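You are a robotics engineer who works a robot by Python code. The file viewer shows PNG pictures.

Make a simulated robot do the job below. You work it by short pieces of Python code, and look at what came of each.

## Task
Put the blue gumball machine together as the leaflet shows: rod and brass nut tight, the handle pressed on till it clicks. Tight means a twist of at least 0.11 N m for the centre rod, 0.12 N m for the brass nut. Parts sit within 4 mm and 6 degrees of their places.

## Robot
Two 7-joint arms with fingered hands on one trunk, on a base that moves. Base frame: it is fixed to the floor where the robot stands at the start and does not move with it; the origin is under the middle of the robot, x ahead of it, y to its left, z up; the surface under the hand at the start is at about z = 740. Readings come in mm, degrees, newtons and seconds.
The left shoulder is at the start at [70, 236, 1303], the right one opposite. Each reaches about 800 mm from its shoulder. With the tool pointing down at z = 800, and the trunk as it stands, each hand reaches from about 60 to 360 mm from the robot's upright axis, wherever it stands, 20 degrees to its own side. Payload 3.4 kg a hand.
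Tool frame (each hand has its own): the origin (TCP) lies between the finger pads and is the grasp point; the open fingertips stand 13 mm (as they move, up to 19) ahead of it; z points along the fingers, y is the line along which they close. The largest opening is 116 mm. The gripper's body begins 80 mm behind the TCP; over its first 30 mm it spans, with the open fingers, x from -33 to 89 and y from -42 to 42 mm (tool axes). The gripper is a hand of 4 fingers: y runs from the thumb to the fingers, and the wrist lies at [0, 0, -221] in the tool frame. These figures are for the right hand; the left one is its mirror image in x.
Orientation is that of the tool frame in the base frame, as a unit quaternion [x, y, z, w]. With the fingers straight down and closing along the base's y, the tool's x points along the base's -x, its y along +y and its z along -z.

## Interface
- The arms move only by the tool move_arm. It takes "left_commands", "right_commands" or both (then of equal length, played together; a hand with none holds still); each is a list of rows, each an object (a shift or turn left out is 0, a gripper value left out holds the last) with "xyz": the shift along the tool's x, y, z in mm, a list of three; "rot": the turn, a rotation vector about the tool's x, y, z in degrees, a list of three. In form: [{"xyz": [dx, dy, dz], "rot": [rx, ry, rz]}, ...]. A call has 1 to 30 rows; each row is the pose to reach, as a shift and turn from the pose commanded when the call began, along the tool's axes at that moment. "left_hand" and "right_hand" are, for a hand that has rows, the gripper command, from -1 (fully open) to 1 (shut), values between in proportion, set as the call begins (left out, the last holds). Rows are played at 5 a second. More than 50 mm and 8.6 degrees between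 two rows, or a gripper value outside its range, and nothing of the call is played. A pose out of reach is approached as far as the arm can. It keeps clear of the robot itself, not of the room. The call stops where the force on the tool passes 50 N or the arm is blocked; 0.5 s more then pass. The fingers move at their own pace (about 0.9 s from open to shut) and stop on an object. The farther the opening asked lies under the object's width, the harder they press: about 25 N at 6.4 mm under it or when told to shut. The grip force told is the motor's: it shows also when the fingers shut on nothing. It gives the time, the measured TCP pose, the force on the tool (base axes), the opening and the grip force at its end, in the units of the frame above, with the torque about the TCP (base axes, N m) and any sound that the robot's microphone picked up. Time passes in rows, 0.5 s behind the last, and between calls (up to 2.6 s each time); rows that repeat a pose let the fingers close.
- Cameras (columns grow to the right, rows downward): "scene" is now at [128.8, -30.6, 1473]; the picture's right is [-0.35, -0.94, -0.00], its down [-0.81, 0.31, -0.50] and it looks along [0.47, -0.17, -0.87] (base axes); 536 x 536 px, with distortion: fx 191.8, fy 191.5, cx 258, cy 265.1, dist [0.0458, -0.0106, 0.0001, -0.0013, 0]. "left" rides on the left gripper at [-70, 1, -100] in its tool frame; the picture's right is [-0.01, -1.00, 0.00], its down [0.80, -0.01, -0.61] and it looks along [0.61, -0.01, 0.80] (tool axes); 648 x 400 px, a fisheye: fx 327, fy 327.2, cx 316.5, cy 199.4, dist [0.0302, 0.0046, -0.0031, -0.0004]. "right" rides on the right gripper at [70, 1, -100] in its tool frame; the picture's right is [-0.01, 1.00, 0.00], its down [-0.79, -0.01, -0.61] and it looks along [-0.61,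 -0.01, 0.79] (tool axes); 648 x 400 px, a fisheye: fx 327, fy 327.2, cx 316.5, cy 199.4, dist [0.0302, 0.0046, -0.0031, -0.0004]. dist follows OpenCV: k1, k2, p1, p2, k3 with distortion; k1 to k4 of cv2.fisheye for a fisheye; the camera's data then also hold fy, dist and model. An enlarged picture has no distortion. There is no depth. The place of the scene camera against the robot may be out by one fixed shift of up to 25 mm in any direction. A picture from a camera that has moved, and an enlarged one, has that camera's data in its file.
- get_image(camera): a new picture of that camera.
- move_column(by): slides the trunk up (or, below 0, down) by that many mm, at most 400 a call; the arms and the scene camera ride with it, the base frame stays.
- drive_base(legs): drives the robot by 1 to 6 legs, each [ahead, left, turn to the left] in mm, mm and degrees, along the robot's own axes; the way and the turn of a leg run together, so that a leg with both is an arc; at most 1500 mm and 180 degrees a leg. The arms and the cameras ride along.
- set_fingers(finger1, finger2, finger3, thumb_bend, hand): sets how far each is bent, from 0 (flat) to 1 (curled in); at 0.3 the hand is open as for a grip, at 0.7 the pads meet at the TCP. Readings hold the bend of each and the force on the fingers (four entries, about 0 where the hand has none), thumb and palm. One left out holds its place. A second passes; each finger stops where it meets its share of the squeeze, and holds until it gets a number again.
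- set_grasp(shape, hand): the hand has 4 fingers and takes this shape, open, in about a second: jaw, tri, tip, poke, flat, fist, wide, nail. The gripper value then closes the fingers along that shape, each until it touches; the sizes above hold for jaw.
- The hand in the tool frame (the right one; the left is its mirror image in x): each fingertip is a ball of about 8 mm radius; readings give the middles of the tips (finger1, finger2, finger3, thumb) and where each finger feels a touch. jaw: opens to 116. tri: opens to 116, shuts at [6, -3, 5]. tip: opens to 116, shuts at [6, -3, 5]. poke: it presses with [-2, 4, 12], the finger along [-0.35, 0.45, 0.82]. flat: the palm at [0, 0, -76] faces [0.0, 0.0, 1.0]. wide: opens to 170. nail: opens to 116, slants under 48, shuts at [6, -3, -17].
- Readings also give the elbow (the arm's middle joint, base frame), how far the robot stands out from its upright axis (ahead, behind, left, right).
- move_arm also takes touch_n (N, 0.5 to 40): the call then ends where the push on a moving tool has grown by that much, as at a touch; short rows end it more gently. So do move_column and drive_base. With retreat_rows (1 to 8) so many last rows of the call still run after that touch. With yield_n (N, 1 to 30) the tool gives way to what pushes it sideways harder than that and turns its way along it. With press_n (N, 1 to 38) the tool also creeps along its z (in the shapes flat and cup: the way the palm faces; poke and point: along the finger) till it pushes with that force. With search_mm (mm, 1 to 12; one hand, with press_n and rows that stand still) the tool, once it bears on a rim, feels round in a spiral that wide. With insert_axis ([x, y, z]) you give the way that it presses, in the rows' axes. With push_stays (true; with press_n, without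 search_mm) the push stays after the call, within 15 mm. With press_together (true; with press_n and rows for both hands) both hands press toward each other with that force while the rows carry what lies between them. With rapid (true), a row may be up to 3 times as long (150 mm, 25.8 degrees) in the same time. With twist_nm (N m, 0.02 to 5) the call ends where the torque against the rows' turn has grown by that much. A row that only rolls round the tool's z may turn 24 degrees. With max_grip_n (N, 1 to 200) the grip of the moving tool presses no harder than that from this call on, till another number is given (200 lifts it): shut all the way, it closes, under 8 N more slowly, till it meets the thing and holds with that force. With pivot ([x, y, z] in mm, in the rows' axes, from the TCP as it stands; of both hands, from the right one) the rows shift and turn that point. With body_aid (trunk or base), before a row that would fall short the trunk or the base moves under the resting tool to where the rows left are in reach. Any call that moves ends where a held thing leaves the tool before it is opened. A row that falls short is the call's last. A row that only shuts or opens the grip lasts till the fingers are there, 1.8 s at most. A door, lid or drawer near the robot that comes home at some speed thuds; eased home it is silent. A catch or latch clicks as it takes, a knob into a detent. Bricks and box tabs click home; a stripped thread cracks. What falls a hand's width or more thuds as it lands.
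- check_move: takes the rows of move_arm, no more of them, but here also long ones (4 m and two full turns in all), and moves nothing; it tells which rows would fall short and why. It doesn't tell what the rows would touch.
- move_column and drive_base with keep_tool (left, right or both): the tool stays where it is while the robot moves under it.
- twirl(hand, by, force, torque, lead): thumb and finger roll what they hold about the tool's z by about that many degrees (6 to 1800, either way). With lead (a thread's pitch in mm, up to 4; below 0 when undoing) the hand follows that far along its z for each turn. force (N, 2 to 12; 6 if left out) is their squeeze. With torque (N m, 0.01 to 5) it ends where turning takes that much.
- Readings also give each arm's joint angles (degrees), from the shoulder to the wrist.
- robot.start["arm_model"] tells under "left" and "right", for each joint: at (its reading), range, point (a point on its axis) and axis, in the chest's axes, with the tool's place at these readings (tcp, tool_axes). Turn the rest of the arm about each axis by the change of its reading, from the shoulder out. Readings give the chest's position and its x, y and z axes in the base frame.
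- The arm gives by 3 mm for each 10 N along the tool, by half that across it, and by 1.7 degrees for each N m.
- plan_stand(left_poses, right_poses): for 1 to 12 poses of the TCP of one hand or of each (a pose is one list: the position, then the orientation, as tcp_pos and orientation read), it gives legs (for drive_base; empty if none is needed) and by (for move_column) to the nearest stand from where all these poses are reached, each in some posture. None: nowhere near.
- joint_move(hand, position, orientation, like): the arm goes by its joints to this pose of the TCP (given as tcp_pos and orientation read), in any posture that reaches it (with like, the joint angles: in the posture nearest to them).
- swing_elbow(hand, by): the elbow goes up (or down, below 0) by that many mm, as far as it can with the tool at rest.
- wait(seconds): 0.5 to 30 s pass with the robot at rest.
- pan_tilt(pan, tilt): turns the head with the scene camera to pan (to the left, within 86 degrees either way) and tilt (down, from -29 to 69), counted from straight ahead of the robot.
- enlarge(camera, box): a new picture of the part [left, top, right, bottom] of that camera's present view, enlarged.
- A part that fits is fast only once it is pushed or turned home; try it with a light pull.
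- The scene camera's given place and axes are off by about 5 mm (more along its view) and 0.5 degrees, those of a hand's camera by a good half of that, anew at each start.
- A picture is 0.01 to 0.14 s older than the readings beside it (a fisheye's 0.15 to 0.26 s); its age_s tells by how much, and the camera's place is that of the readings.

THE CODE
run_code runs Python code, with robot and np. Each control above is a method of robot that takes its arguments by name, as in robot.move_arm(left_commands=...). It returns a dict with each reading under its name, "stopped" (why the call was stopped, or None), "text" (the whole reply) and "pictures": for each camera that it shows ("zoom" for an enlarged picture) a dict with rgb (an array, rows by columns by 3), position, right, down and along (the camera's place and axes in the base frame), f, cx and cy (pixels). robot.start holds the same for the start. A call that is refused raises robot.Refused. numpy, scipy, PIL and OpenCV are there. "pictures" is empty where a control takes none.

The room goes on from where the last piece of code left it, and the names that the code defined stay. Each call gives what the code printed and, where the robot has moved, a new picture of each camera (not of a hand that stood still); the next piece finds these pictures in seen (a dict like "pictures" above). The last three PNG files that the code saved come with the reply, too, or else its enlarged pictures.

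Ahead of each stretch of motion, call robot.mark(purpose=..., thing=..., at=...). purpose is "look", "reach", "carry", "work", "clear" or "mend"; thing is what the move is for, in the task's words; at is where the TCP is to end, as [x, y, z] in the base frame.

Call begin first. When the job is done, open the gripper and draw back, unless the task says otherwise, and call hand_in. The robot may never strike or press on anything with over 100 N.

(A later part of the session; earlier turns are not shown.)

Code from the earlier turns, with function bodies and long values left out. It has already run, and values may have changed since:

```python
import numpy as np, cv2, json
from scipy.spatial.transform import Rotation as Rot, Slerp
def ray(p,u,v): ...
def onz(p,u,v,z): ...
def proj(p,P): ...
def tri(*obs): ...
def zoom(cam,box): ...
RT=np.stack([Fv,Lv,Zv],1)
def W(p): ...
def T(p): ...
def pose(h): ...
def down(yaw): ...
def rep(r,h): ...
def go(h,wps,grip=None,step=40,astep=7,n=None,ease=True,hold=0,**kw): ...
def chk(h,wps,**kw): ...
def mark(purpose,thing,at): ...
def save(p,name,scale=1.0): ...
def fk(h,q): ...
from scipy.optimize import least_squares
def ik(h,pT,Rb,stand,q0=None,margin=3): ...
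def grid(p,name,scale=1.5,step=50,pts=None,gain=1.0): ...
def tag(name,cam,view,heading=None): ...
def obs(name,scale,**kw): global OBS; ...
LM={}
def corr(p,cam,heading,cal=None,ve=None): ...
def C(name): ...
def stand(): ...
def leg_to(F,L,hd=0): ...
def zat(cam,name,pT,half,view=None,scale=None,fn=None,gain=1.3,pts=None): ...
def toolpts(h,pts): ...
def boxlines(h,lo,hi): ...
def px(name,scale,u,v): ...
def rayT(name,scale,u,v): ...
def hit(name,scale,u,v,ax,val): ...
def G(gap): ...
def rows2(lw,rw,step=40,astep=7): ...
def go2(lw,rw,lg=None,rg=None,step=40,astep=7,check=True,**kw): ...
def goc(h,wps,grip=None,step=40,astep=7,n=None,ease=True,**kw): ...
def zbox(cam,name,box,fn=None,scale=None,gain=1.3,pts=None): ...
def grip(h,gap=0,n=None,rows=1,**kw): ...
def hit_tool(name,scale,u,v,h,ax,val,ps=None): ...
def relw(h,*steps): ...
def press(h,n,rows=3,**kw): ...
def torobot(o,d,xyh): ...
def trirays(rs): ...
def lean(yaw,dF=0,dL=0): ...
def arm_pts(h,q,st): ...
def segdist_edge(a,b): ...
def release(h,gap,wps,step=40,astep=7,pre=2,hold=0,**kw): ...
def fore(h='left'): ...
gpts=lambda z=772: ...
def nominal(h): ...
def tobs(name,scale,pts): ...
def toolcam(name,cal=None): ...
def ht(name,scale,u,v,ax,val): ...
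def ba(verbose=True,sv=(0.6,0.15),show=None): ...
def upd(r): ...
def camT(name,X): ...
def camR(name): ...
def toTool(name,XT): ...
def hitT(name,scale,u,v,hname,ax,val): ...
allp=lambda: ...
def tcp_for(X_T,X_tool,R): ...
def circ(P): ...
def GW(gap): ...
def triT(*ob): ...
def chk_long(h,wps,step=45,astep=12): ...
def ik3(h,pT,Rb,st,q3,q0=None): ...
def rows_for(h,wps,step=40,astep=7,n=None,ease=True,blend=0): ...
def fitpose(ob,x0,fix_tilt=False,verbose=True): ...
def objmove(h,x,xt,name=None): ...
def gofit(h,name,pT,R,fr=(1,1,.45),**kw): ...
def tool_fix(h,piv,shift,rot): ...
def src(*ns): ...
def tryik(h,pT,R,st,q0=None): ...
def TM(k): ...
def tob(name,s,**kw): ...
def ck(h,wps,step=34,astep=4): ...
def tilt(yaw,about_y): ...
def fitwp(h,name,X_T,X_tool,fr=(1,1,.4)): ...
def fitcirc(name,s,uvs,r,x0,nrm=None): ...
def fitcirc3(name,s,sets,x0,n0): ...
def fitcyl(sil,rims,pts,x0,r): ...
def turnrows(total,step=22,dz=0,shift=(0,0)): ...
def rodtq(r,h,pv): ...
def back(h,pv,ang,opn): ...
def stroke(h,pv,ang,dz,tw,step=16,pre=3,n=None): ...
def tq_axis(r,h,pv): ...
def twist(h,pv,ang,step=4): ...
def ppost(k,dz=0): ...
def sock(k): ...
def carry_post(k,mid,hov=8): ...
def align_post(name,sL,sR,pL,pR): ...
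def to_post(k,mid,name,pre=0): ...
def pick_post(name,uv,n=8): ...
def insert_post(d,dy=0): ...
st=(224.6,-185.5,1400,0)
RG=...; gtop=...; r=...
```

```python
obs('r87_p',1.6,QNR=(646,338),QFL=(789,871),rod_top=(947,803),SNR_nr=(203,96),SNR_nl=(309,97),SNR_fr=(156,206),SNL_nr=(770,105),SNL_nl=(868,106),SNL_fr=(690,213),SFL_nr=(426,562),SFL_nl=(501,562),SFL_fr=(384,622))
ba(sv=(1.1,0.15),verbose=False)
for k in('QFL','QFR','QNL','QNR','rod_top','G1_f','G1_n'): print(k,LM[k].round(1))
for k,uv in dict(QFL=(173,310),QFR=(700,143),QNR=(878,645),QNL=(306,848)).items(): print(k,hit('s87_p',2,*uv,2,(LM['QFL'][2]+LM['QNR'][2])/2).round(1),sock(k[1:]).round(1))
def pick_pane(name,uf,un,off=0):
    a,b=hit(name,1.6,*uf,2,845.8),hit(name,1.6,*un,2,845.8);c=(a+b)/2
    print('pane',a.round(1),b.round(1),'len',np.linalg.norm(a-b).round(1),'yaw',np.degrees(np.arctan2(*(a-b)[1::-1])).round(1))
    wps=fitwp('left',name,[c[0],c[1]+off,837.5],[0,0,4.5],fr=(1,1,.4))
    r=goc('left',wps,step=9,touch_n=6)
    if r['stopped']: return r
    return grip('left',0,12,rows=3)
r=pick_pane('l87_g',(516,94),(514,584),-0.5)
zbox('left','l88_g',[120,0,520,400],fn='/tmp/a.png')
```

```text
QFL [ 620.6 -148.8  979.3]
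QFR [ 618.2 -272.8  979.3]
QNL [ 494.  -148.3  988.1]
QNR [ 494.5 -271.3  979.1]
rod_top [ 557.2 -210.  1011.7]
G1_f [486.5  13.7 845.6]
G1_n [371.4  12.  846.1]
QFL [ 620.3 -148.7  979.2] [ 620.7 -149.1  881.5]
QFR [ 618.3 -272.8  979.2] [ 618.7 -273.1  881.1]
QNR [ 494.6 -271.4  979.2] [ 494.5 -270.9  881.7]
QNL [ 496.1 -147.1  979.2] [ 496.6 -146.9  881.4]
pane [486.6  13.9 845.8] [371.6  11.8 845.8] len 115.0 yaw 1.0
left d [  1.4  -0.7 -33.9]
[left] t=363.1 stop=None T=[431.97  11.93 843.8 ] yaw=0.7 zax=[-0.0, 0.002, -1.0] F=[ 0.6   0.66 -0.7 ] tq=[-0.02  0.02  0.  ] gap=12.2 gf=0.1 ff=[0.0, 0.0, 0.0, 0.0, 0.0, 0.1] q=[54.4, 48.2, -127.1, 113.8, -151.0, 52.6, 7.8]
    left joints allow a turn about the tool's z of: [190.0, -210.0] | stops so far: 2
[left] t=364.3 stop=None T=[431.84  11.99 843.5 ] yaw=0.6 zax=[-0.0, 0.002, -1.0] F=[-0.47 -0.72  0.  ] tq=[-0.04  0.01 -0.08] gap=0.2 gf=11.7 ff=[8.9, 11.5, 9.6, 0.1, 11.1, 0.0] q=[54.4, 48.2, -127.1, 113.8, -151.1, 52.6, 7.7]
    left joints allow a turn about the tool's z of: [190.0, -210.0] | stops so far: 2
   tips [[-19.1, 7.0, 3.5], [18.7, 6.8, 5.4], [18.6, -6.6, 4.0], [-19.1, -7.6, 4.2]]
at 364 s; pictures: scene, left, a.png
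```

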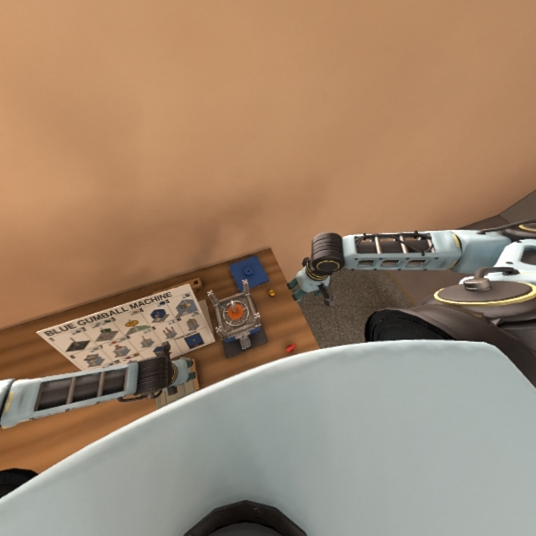

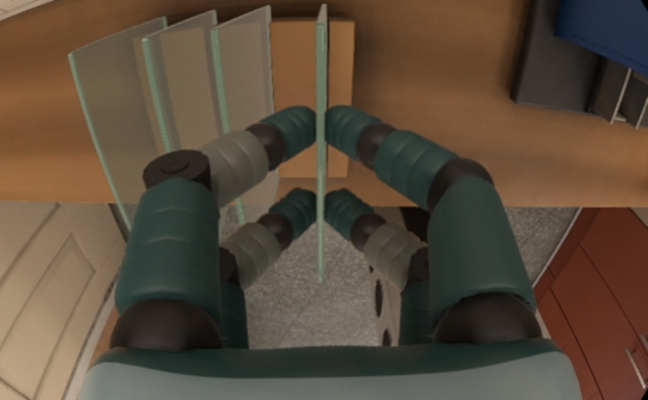

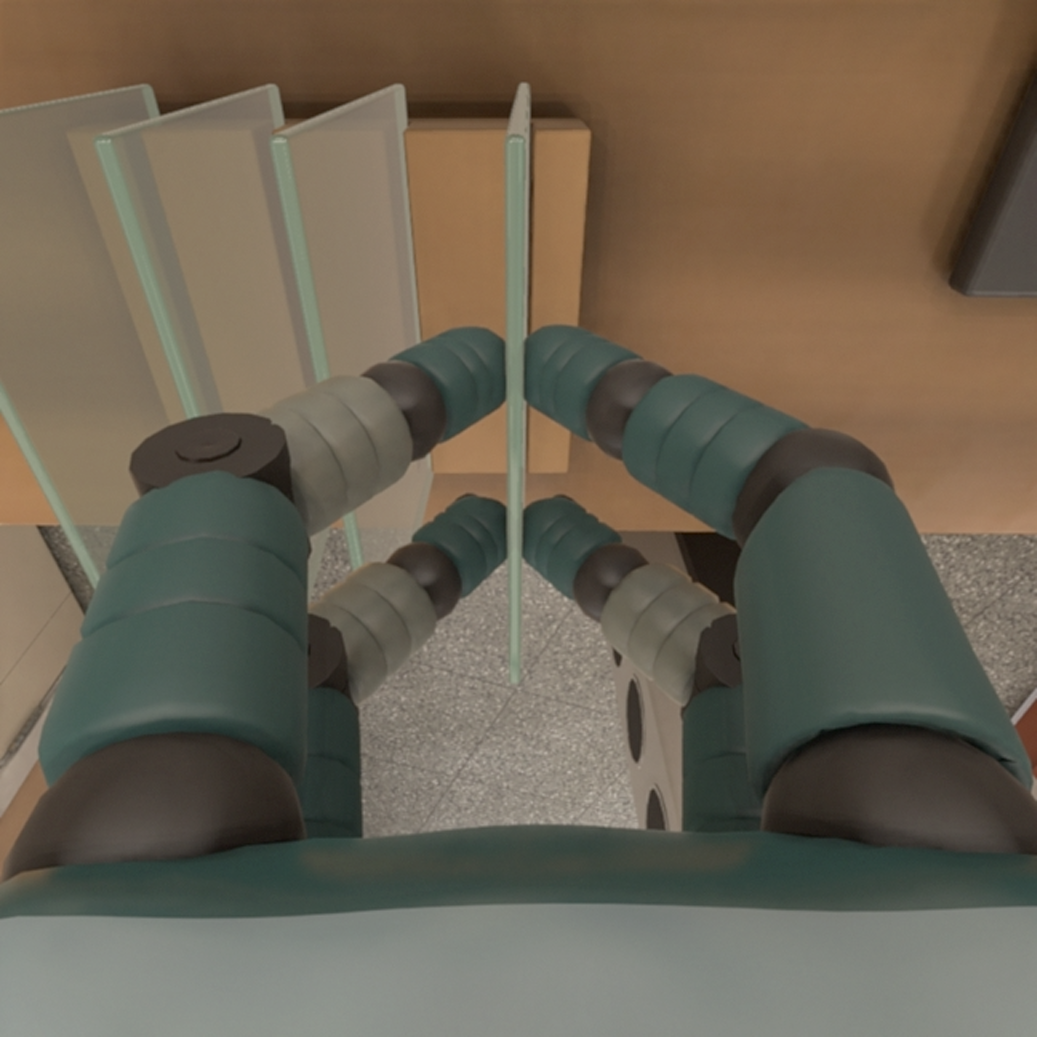

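```python
Q={k:hit('s87_p',2,*uv,2,979.2) for k,uv in dict(FL=(173,310),FR=(700,143),NR=(878,645),NL=(306,848)).items()}
def pane_tool(name,uf,un,ub):
    """pane in the tool frame from its two top corners and the bottom corner on the camera's side"""
    def f(x):
        R=Rot.from_rotvec(np.radians(x[3:]));cam=toolcam(name)
        P=[x[:3]+R.apply(v) for v in([-57.5,0,0],[57.5,0,0],[-57.5,0,96])]
        return np.r_[np.ravel([proj(cam,p_)[0]-px('',1.6,*uv) for p_,uv in zip(P,(uf,un,ub))]),x[4]/0.7]
    s=least_squares(f,[0,0,-2,0,0,0]);print('pane in tool',s.x.round(2),np.abs(s.fun).max().round(2));return s.x
xp=pane_tool('l88_g',(516,140),(515,684),(524,84))
def carry_pane(a,b,yaw,mid,xp):
    c=(Q[a]+Q[b])/2;R1=down(yaw)
    pe=tcp_for(c+[0,0,6],[xp[0],0,xp[2]+96],R1);p0,R0=pose('left');pt=T(p0)
    mark('carry','pane',pe-[0,0,103])
    wps=[(W(pt+[0,0,30]),R0),(W(pt+[0,0,105]),R0)]+[(W(m[:3]),down(m[3])) for m in mid]+[(pe+[0,0,8],R1),(pe,R1)]
    return goc('left',wps,step=34,astep=8,hold=2)
r=carry_pane('FL','NL',-0.9,[[480,-40,1025,0],[540,-105,1090,-0.9]],xp)
zbox('left','l89_g',[120,0,520,400],fn='/tmp/a.png')
zat('scene','s89_g',(558,-148,1000),34,fn='/tmp/b.png')
zbox('left','l89_n',[260,0,380,120],fn='/tmp/c.png')
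```

```text
pane in tool [ 1.46  0.11 -2.39  2.22 -0.25 -0.55] 0.36
[left] t=367.5 stop=None T=[ 558.75 -147.51 1075.6 ] yaw=-0.6 zax=[-0.0, 0.002, -1.0] F=[-0.54  0.   -0.1 ] tq=[-0.04 -0.03  0.03] gap=0.2 gf=12.3 ff=[10.7, 11.5, 11.3, 0.0, 10.9, 0.1] q=[77.3, 28.3, -98.2, 118.5, -106.8, 83.2, 1.4]
    left joints allow a turn about the tool's z of: [170.0, -190.0] | stops so far: 2
at 368 s; pictures: scene, left, a.png, b.png, c.png
```

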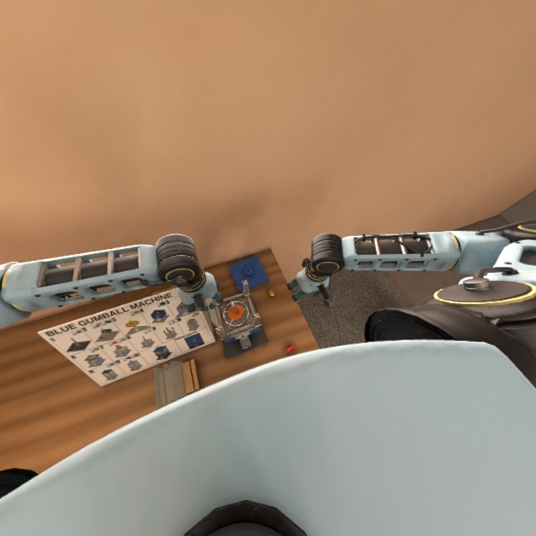

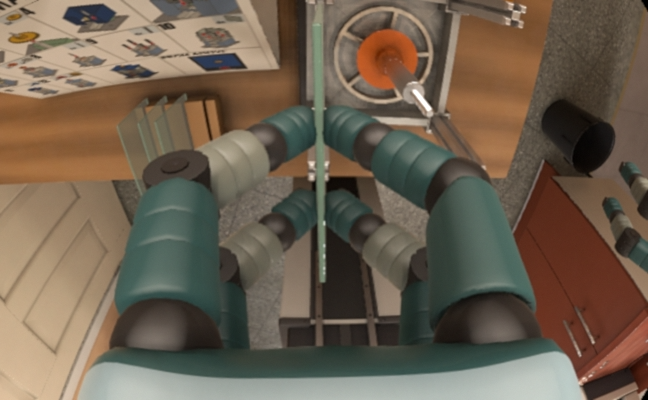

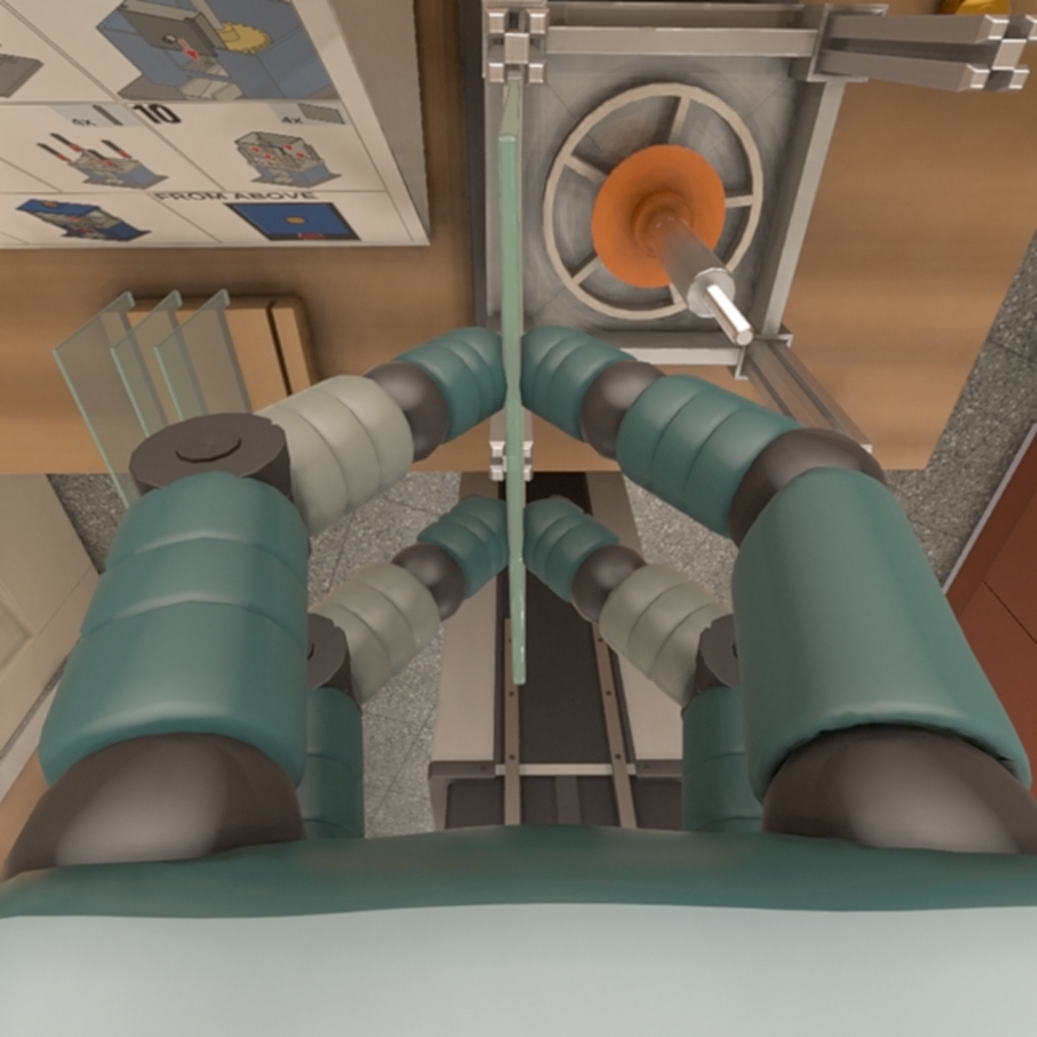

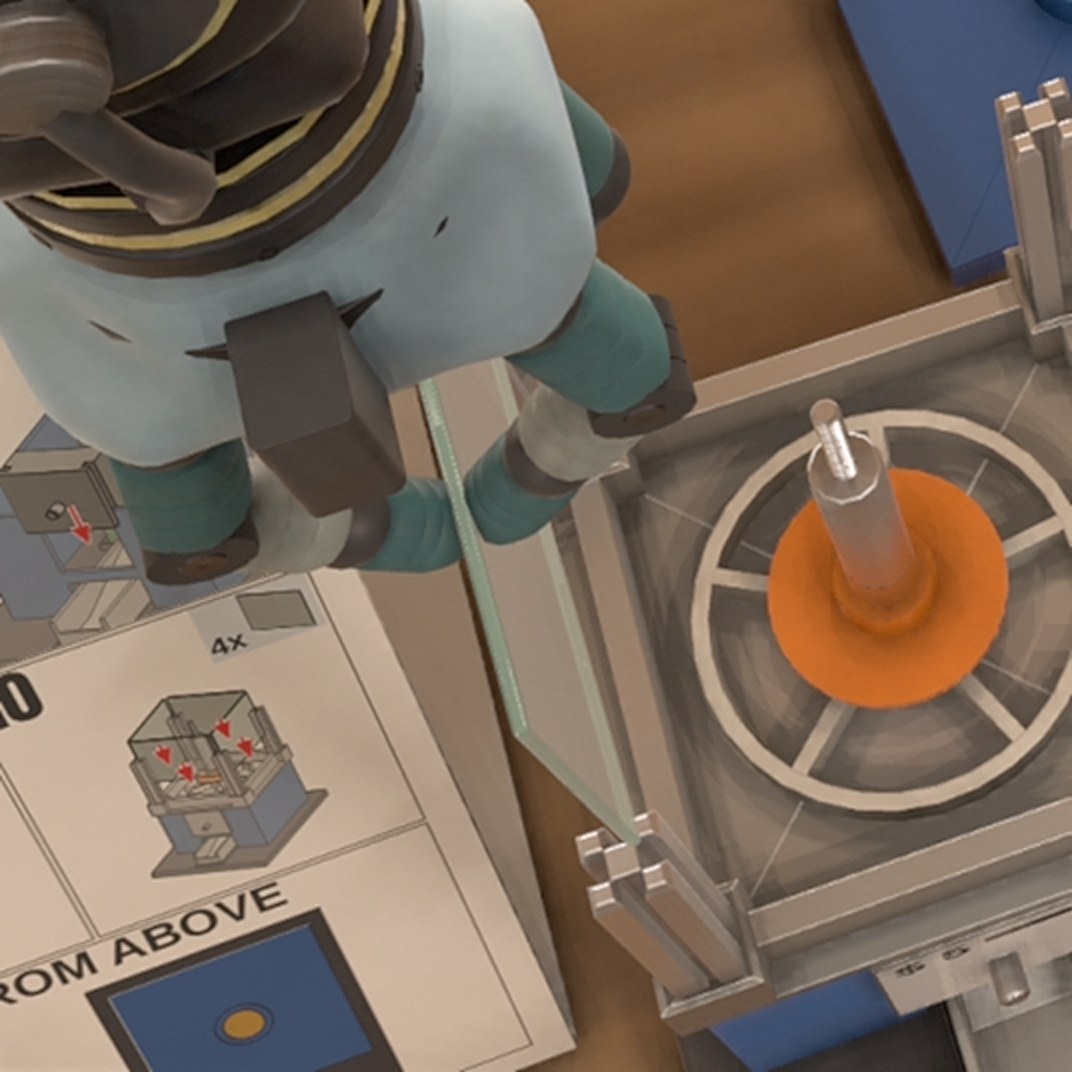

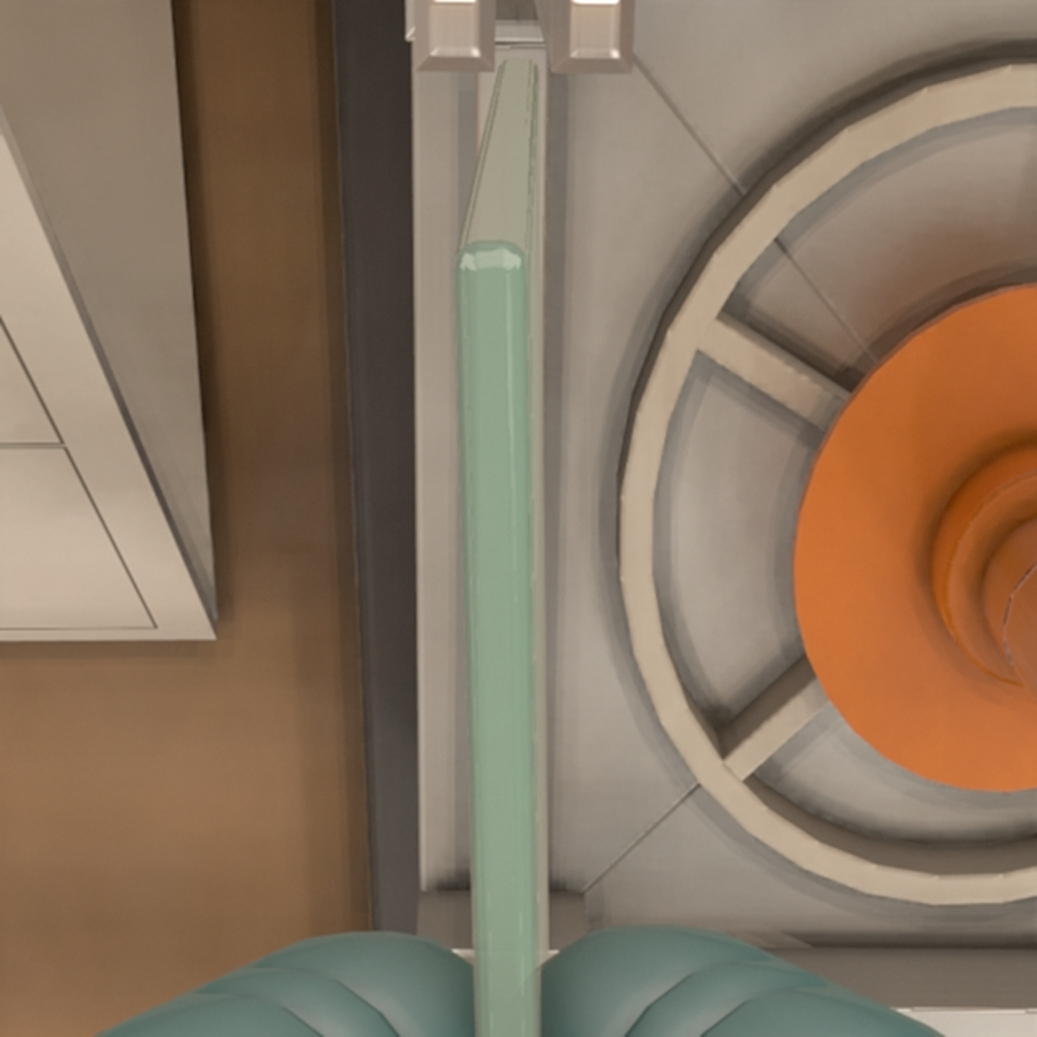

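```python
obs('l89_g',1.6,QFL=(516,48),QNL=(512,459),QFR=(1009,53),rod_top=(744,337),G2_f=(157,346),G3_f=(113,347),G4_f=(55,348))
obs('s89_g',2,QNL=(621,859),QFR=(1040,114),rod_top=(825,412),SNL_nl=(661,1012),SNL_nr=(760,979),SFR_nl=(1033,331))
ba(sv=(1.1,0.15),verbose=False)
for k in Q: Q[k]=LM['Q'+k].copy();print(k,Q[k].round(1))
def pane_fit(ob,a,b,yaw0):
    """ob: (pic,scale,uv,(end,top)), end +1 toward post a. Gives the foot's errors at both posts."""
    u=Q[a]-Q[b];u[2]=0;u/=np.linalg.norm(u);v=np.array([-u[1],u[0],0]);c=(Q[a]+Q[b])/2;M=np.stack([u,v,[0,0,1]],1)
    cams={o[0]:C(o[0]) for o in ob}
    def P(x,e,t): return c+M@(x[:3]+Rot.from_rotvec(np.radians(x[3:])).apply([57.5*e,0,96*t]))
    def f(x): return np.r_[np.ravel([proj(cams[n],W(P(x,*m)))[0]-px('',s,*uv) for n,s,uv,m in ob]),x[4]/1.0]
    s=least_squares(f,[0,0,5,0,0,0],loss='soft_l1');x=s.x
    print('foot along/across/up',x[:3].round(2),'roll,pitch,yaw',x[3:].round(2),'res',np.abs(s.fun).max().round(1),'ends across',[(M.T@(P(x,e,0)-c))[1].round(2) for e in(1,-1)])
    return x,M,c
ob=[('l89_g',1.6,(507,139),(1,1)),('l89_g',1.6,(519,683),(-1,1)),('l89_n',1.6,(518,61),(1,0)),('l89_n',1.6,(492,250),(1,1)),('s89_g',2,(520,735),(-1,1)),('s89_g',2,(637,842),(-1,0))]
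x,M,c=pane_fit(ob,'FL','NL',0);x2,_,_=pane_fit(ob[:4],'FL','NL',0)
```

```text
FL [ 620.5 -148.5  979.1]
FR [ 618.4 -272.8  979.1]
NR [ 494.5 -271.3  979.1]
NL [ 496.9 -146.8  977.3]
foot along/across/up [-3.03 -1.34  4.02] roll,pitch,yaw [-1.17  0.02  1.89] res 4.3 ends across [np.float64(0.56), np.float64(-3.23)]
foot along/across/up [-2.87 -1.26  6.22] roll,pitch,yaw [-1.14  0.09  1.85] res 1.8 ends across [np.float64(0.6), np.float64(-3.11)]
at 368 s; pictures: none, as the robot has not moved
```

```python
Q['NL']=np.array([496.2,-147.0,979.1])
def pane_fix(name,x,M,c,dz=0):
    p0,R0=pose('left');pt=camT(name,[0,0,0])
    dR=Rot.from_matrix(M)*Rot.from_rotvec(np.radians(x[3:])).inv()*Rot.from_matrix(M.T)
    foot=c+M@x[:3];pn=c+[0,0,x[2]+dz]+dR.apply(pt-foot);RTr=Rot.from_matrix(RT)
    print('   hand shift',(pn-pt).round(1));return p0+W(pn-pt),RTr*dR*RTr.inv()*R0
x,M,c=pane_fit(ob,'FL','NL',0)
p1,R1=pane_fix('l89_g',x,M,c)
r=go('left',[(p1,R1),(p1+[0,0,-0.5],R1),(p1+[0,0,-20],R1)],step=3.5,touch_n=3,ease=False)
zbox('left','l90_g',[120,0,520,400],fn='/tmp/a.png')
zat('scene','s90_g',(558,-148,1000),34,fn='/tmp/b.png')
```

```text
foot along/across/up [-2.7  -1.24  3.11] roll,pitch,yaw [-1.17  0.02  1.8 ] res 4.3 ends across [np.float64(0.57), np.float64(-3.04)]
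   hand shift [ 2.7 -0.8  0. ]
[left] t=369.4 stop=None T=[ 561.79 -148.69 1056.7 ] yaw=-2.7 zax=[0.007, 0.021, -1.0] F=[-0.45  0.04 -0.1 ] tq=[0.04 0.01 0.01] gap=0.2 gf=11.8 ff=[10.7, 11.5, 11.4, 0.1, 10.6, 0.0] q=[76.0, 26.9, -100.2, 116.1, -109.2, 82.2, -0.8]
    left joints allow a turn about the tool's z of: [170.0, -190.0] | stops so far: 2
at 369 s; pictures: scene, left, a.png, b.png
```

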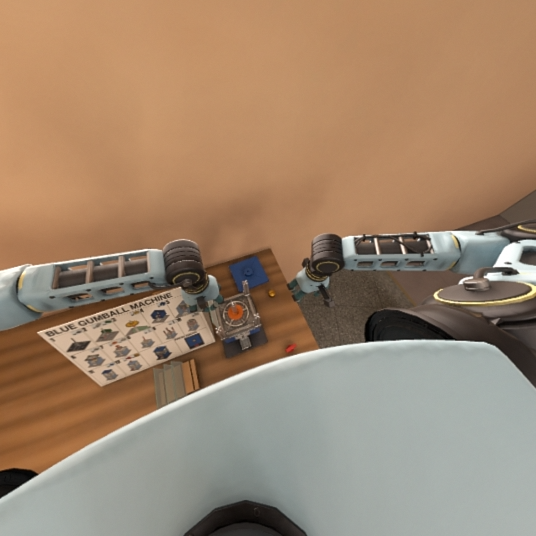

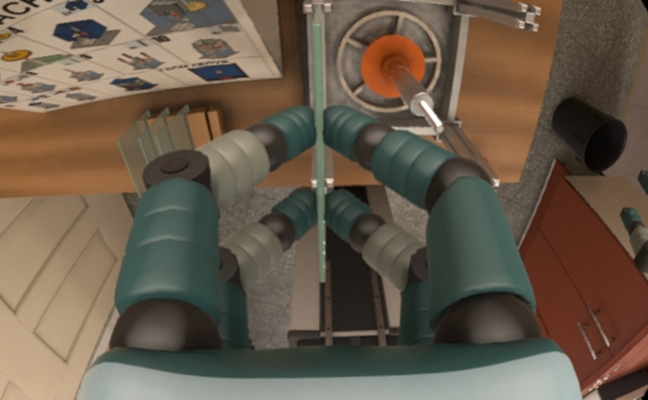

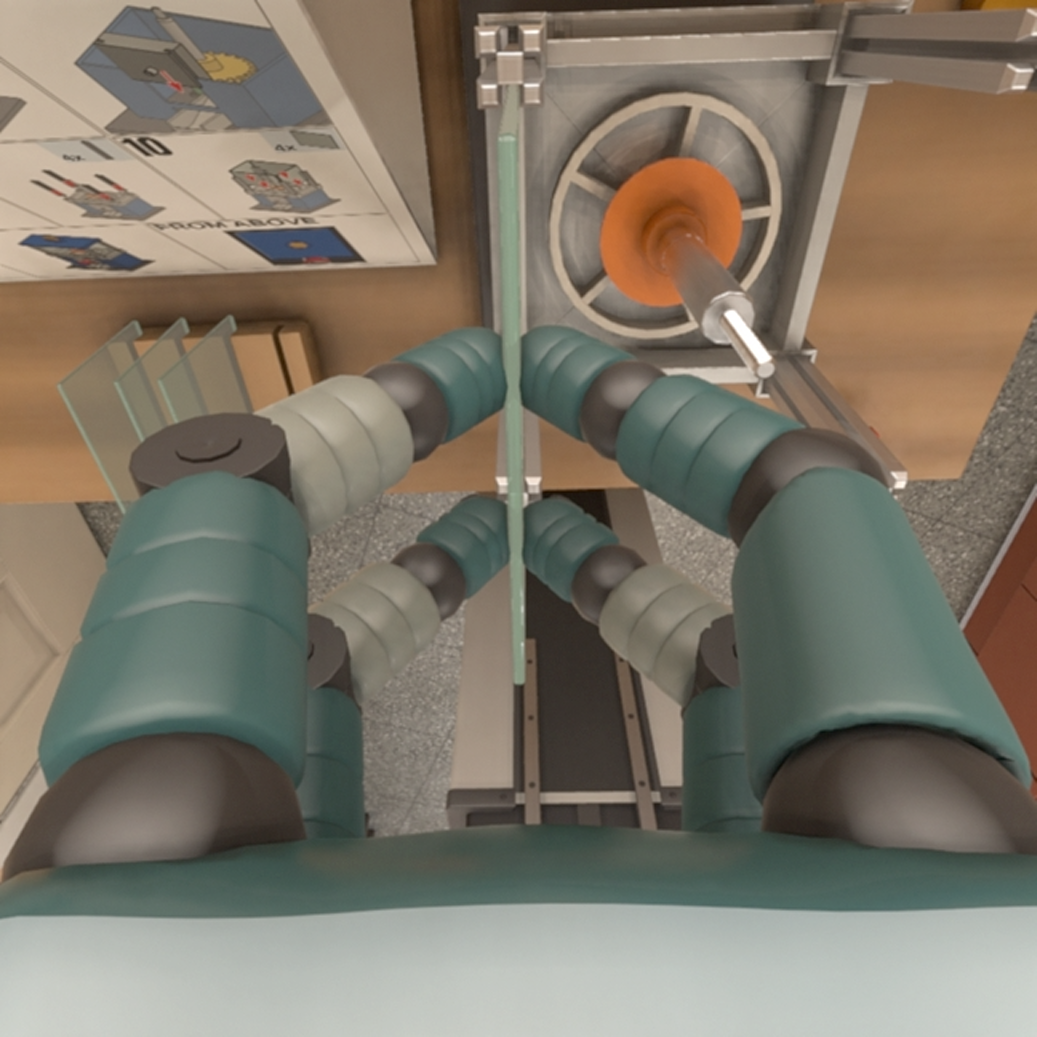

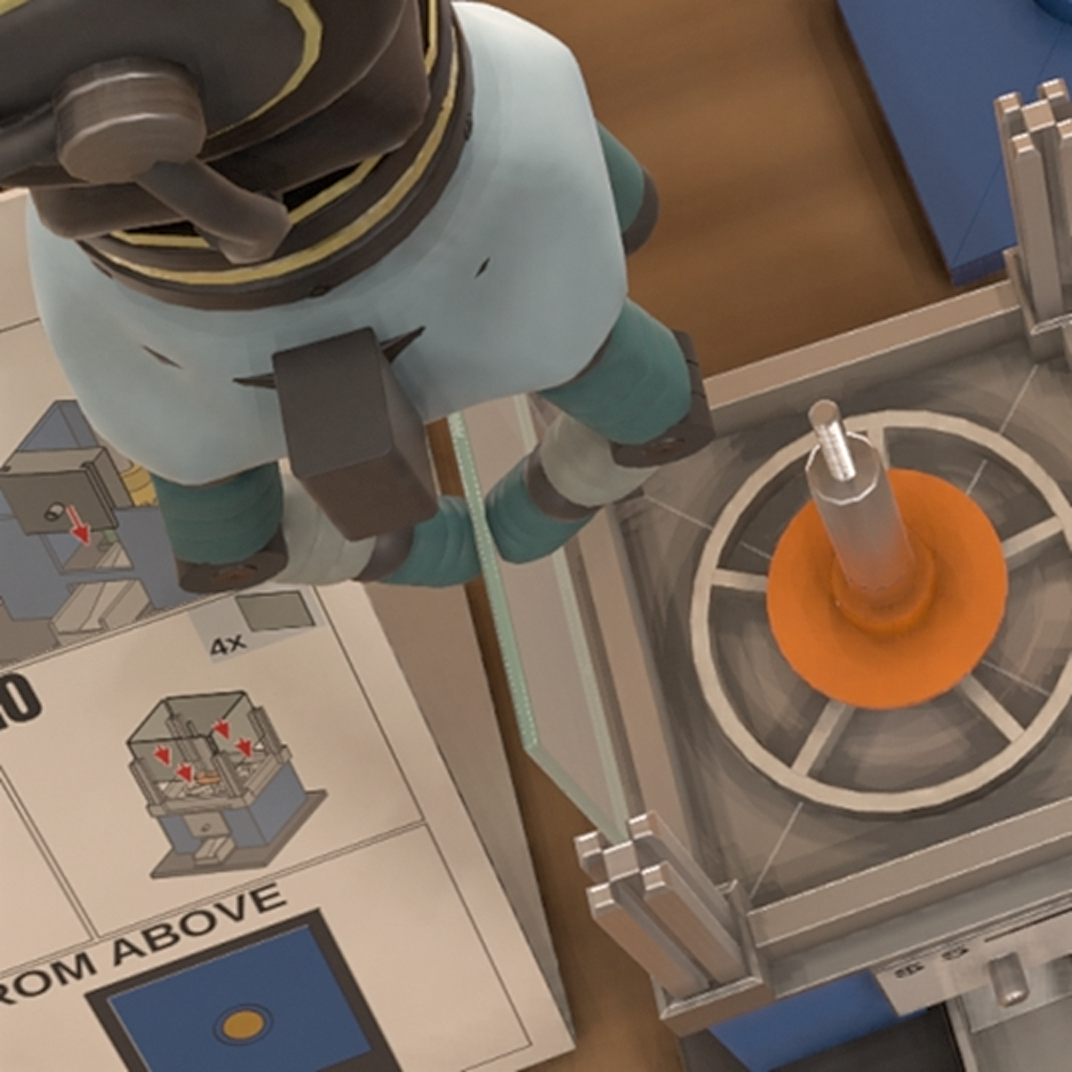

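```python
r=go('left',relw('left',([0,0,-84],0)),step=5,touch_n=4,ease=False)
zbox('left','l91_g',[120,0,520,400],fn='/tmp/a.png')
```

```text
[left] t=373.7 stop=stopped in row 17 (left hand): the force on the tool changed by as much as was asked; the commanded pose now lies on the row's line, as far along as the tool got T=[ 561.81 -147.93  975.8 ] yaw=-2.6 zax=[0.007, 0.021, -1.0] F=[ 0.9   0.46 -0.5 ] tq=[-0.02  0.02  0.03] gap=0.2 gf=11.8 ff=[10.6, 11.8, 11.9, 0.1, 10.5, 0.0] q=[68.2, 23.9, -106.3, 106.8, -118.0, 74.3, -2.6]
    left joints allow a turn about the tool's z of: [180.0, -210.0] | stops so far: 2 | stopped in row 17 (left hand): the force on the tool changed by as much as was asked; the commanded pose now lies on the row's line, as far along as the tool got
at 374 s; pictures: scene, left, a.png
```

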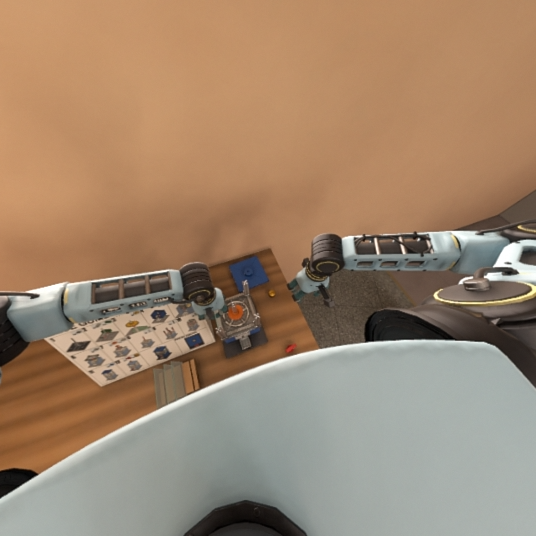

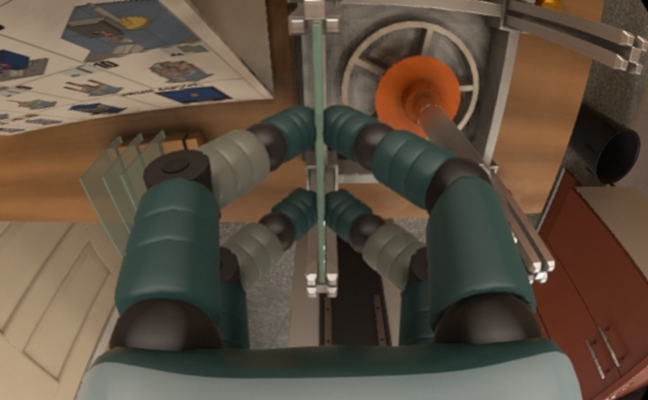

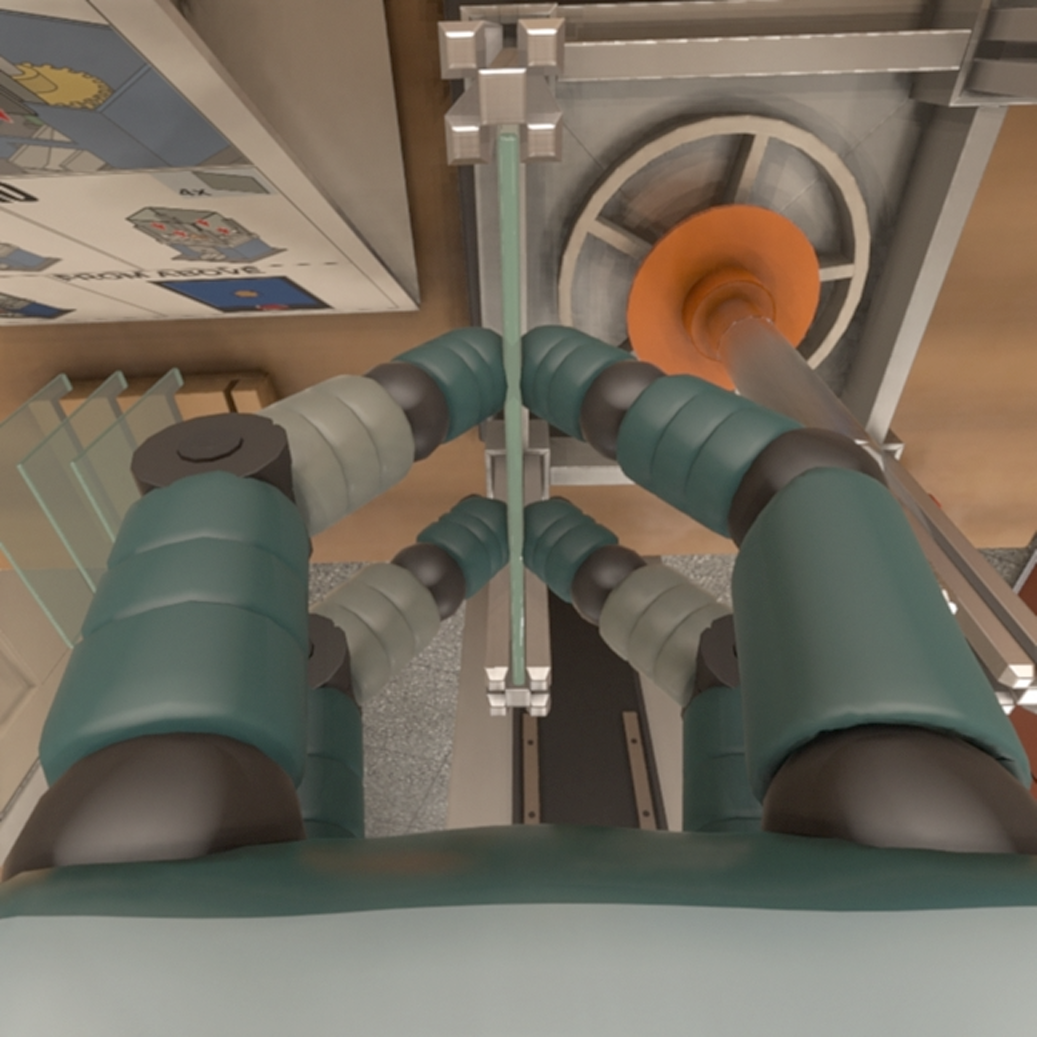

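```python
def to_pane(k,mid,name,gap=12,off=0):
    p0,R0=pose('left');pt=T(p0);g=gtop(k);g[1]+=off
    mark('reach','pane',W([g[0],g[1],842]))
    wps=[(W(pt+[0,0,26]),R0)]+[(W(m[:3]),down(m[3])) for m in mid]+[(W([g[0],g[1],895]),RG),(W([g[0],g[1],872]),RG)]
    r=release('left',gap,wps,step=38,astep=8,pre=2,hold=1)
    zbox('left',name,[120,0,520,400],fn='/tmp/a.png')
RG=down(0.8)
to_pane('G2',[[530,-95,1010,0],[455,20,950,0.8]],'l92_g',gap=11,off=-2)
```

```text
[left] t=377.3 stop=None T=[428.27  44.83 874.1 ] yaw=0.7 zax=[-0.0, 0.002, -1.0] F=[ 0.27 -0.97 -0.3 ] tq=[-0.02 -0.04 -0.04] gap=11.3 gf=0.1 ff=[0.0, 0.0, 0.1, 0.0, 0.0, 0.0] q=[54.0, 59.6, -124.1, 121.0, -151.4, 53.5, 0.6]
    left joints allow a turn about the tool's z of: [190.0, -190.0] | stops so far: 2
at 377 s; pictures: scene, left, a.png
```

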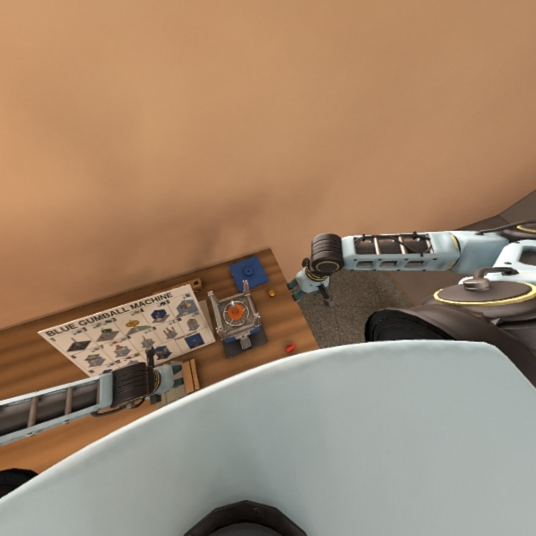

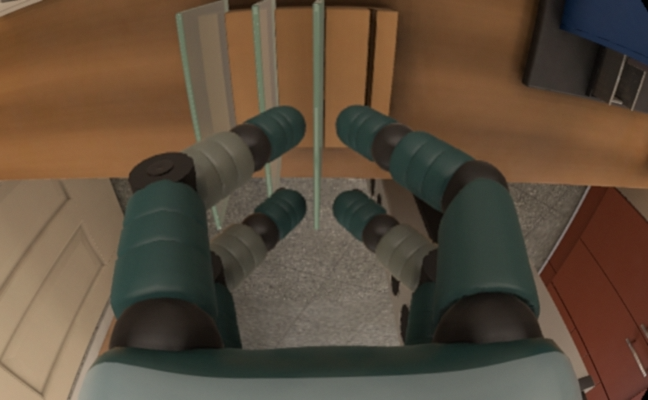

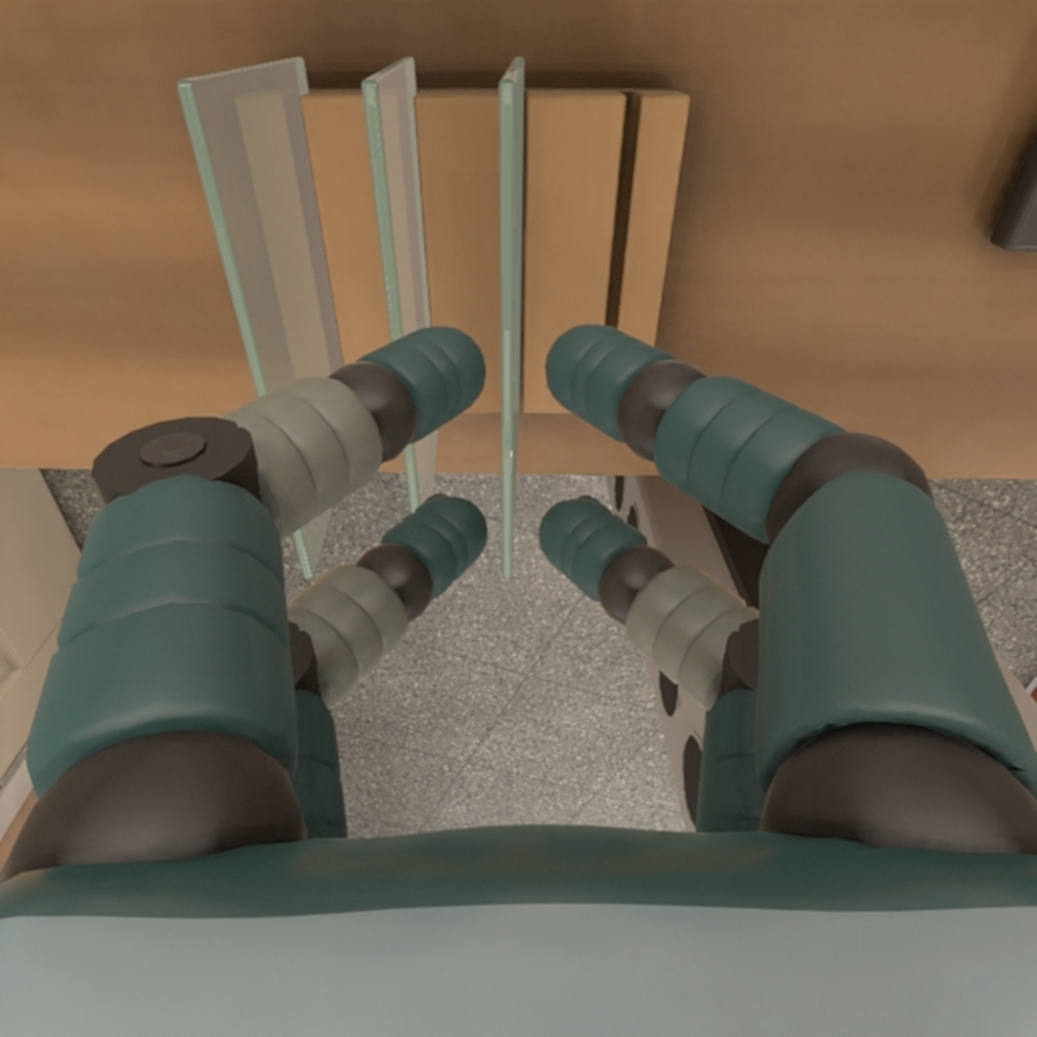

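```python
r=pick_pane('l92_g',(506,83),(506,576),-2.0)
zbox('left','l93_g',[120,0,520,400],fn='/tmp/a.png')
```

```text
pane [485.6  46.1 845.8] [373.1  44.3 845.8] len 112.5 yaw 0.9
left d [  4.2  -0.2 -32.4]
[left] t=379.1 stop=None T=[431.67  42.72 839.7 ] yaw=0.7 zax=[0.0, 0.0, -1.0] F=[ 0.11  0.26 -0.4 ] tq=[-0.01  0.01 -0.02] gap=11.3 gf=0.0 ff=[0.0, 0.0, 0.0, 0.0, 0.0, 0.0] q=[50.4, 54.7, -123.1, 112.8, -151.8, 49.7, 1.3]
    left joints allow a turn about the tool's z of: [190.0, -220.0] | stops so far: 2
[left] t=380.3 stop=None T=[431.72  42.85 839.3 ] yaw=0.8 zax=[0.002, 0.002, -1.0] F=[ 0.93 -1.57 -0.5 ] tq=[-0.02  0.    0.  ] gap=0.2 gf=11.9 ff=[10.7, 10.7, 9.9, 0.1, 11.7, 0.1] q=[50.4, 54.7, -123.1, 112.7, -151.8, 49.6, 1.3]
    left joints allow a turn about the tool's z of: [190.0, -220.0] | stops so far: 2
   tips [[-19.1, 7.1, 3.6], [19.2, 7.2, 4.2], [18.9, -6.3, 4.4], [-18.9, -6.5, 4.0]]
at 380 s; pictures: scene, left, a.png
```

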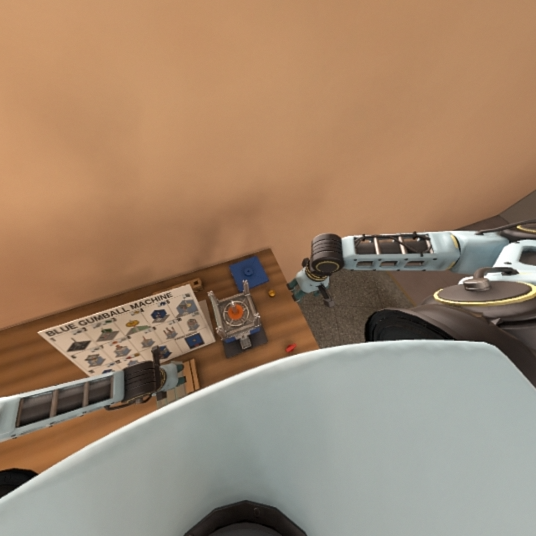

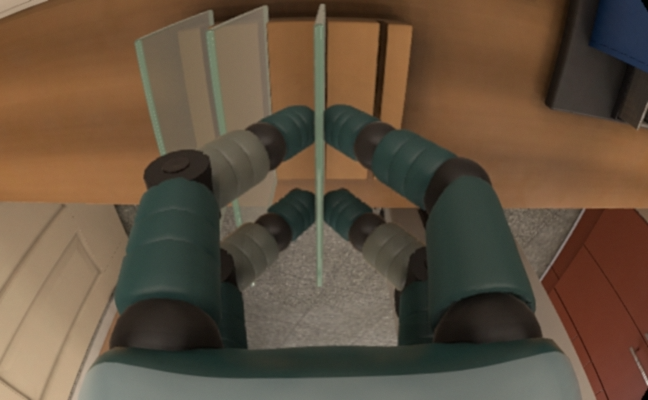

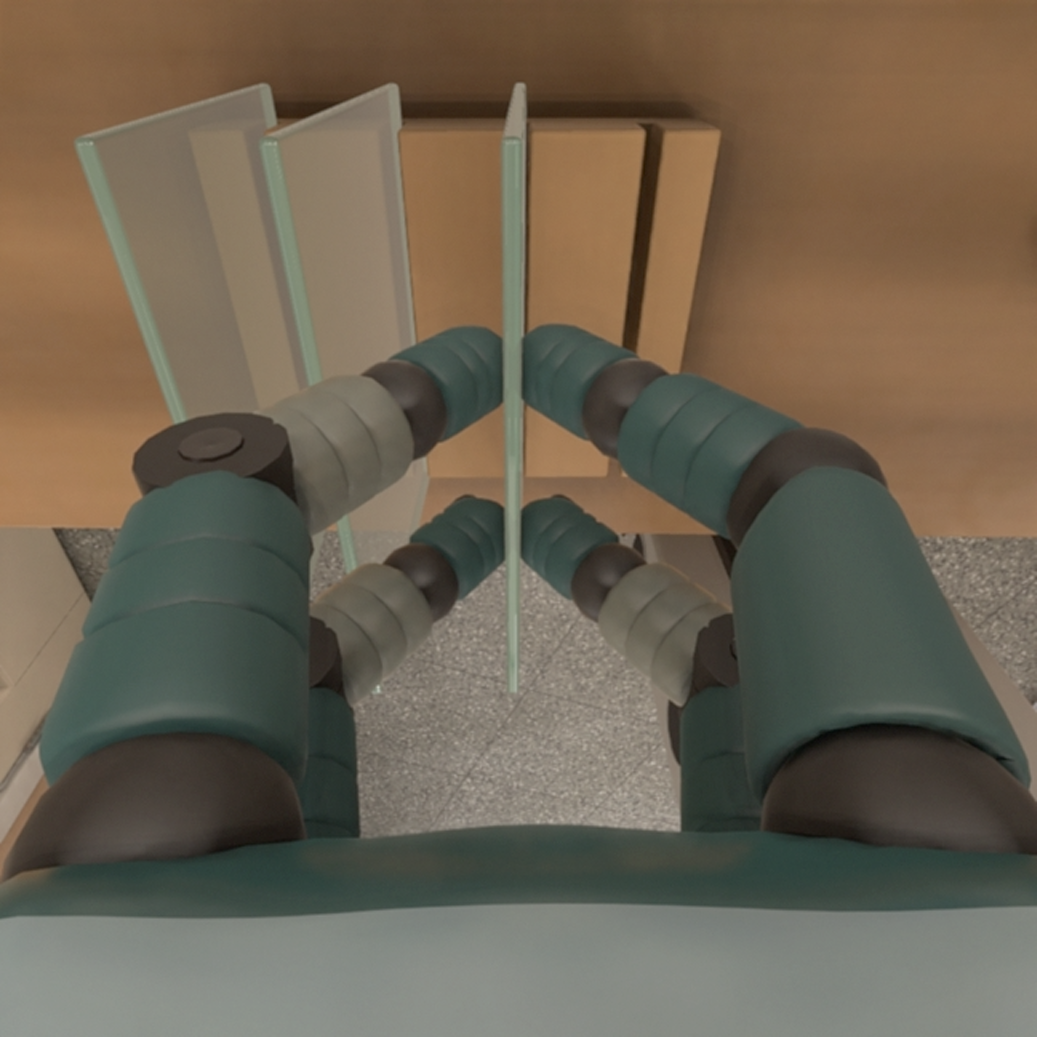

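```python
import inspect
xp=pane_tool('l93_g',(512,141),(513,691),(520,84))
print(xp)
print(pose('left'), pose('right'))
```

```text
pane in tool [ 1.31  0.62 -4.54  1.92 -0.22 -0.58] 0.31
[ 1.31  0.62 -4.54  1.92 -0.22 -0.58]
(array([ 417.8, -116.9,  839.3]), Rotation.from_matrix(array([[-0.94,  0.35,  0.  ],
                            [ 0.35,  0.94,  0.  ],
                            [-0.  ,  0.  , -1.  ]]))) (array([ 312.4, -592.4, 1015.1]), Rotation.from_matrix(array([[-0.93,  0.36, -0.  ],
                            [ 0.36,  0.93,  0.  ],
                            [ 0.  ,  0.  , -1.  ]])))
at 380 s; pictures: none, as the robot has not moved
```

```python
r=carry_pane('FR','NR',-0.7,[[482,-35,1035,0],[540,-105,1112,0],[556,-190,1118,-0.5],[556,-250,1115,-0.7]],xp)
zbox('left','l94_a',[120,0,520,400],fn='/tmp/a.png')
zbox('left','l94_b',[260,0,380,120],fn='/tmp/b.png')
zat('scene','s94_a',[556,-272,1010],60,fn='/tmp/c.png')
```

```text
[left] t=384.5 stop=None T=[ 559.28 -271.38 1080.7 ] yaw=-0.8 zax=[-0.002, 0.002, -1.0] F=[-1.07 -0.84 -0.5 ] tq=[ 0.02 -0.05 -0.04] gap=0.4 gf=12.2 ff=[10.8, 10.8, 10.7, 0.1, 10.8, 0.0] q=[78.1, 2.4, -97.7, 96.7, -102.9, 83.4, 4.9]
    left joints allow a turn about the tool's z of: [170.0, -190.0] | stops so far: 2
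at 385 s; pictures: scene, left, a.png, b.png, c.png
```

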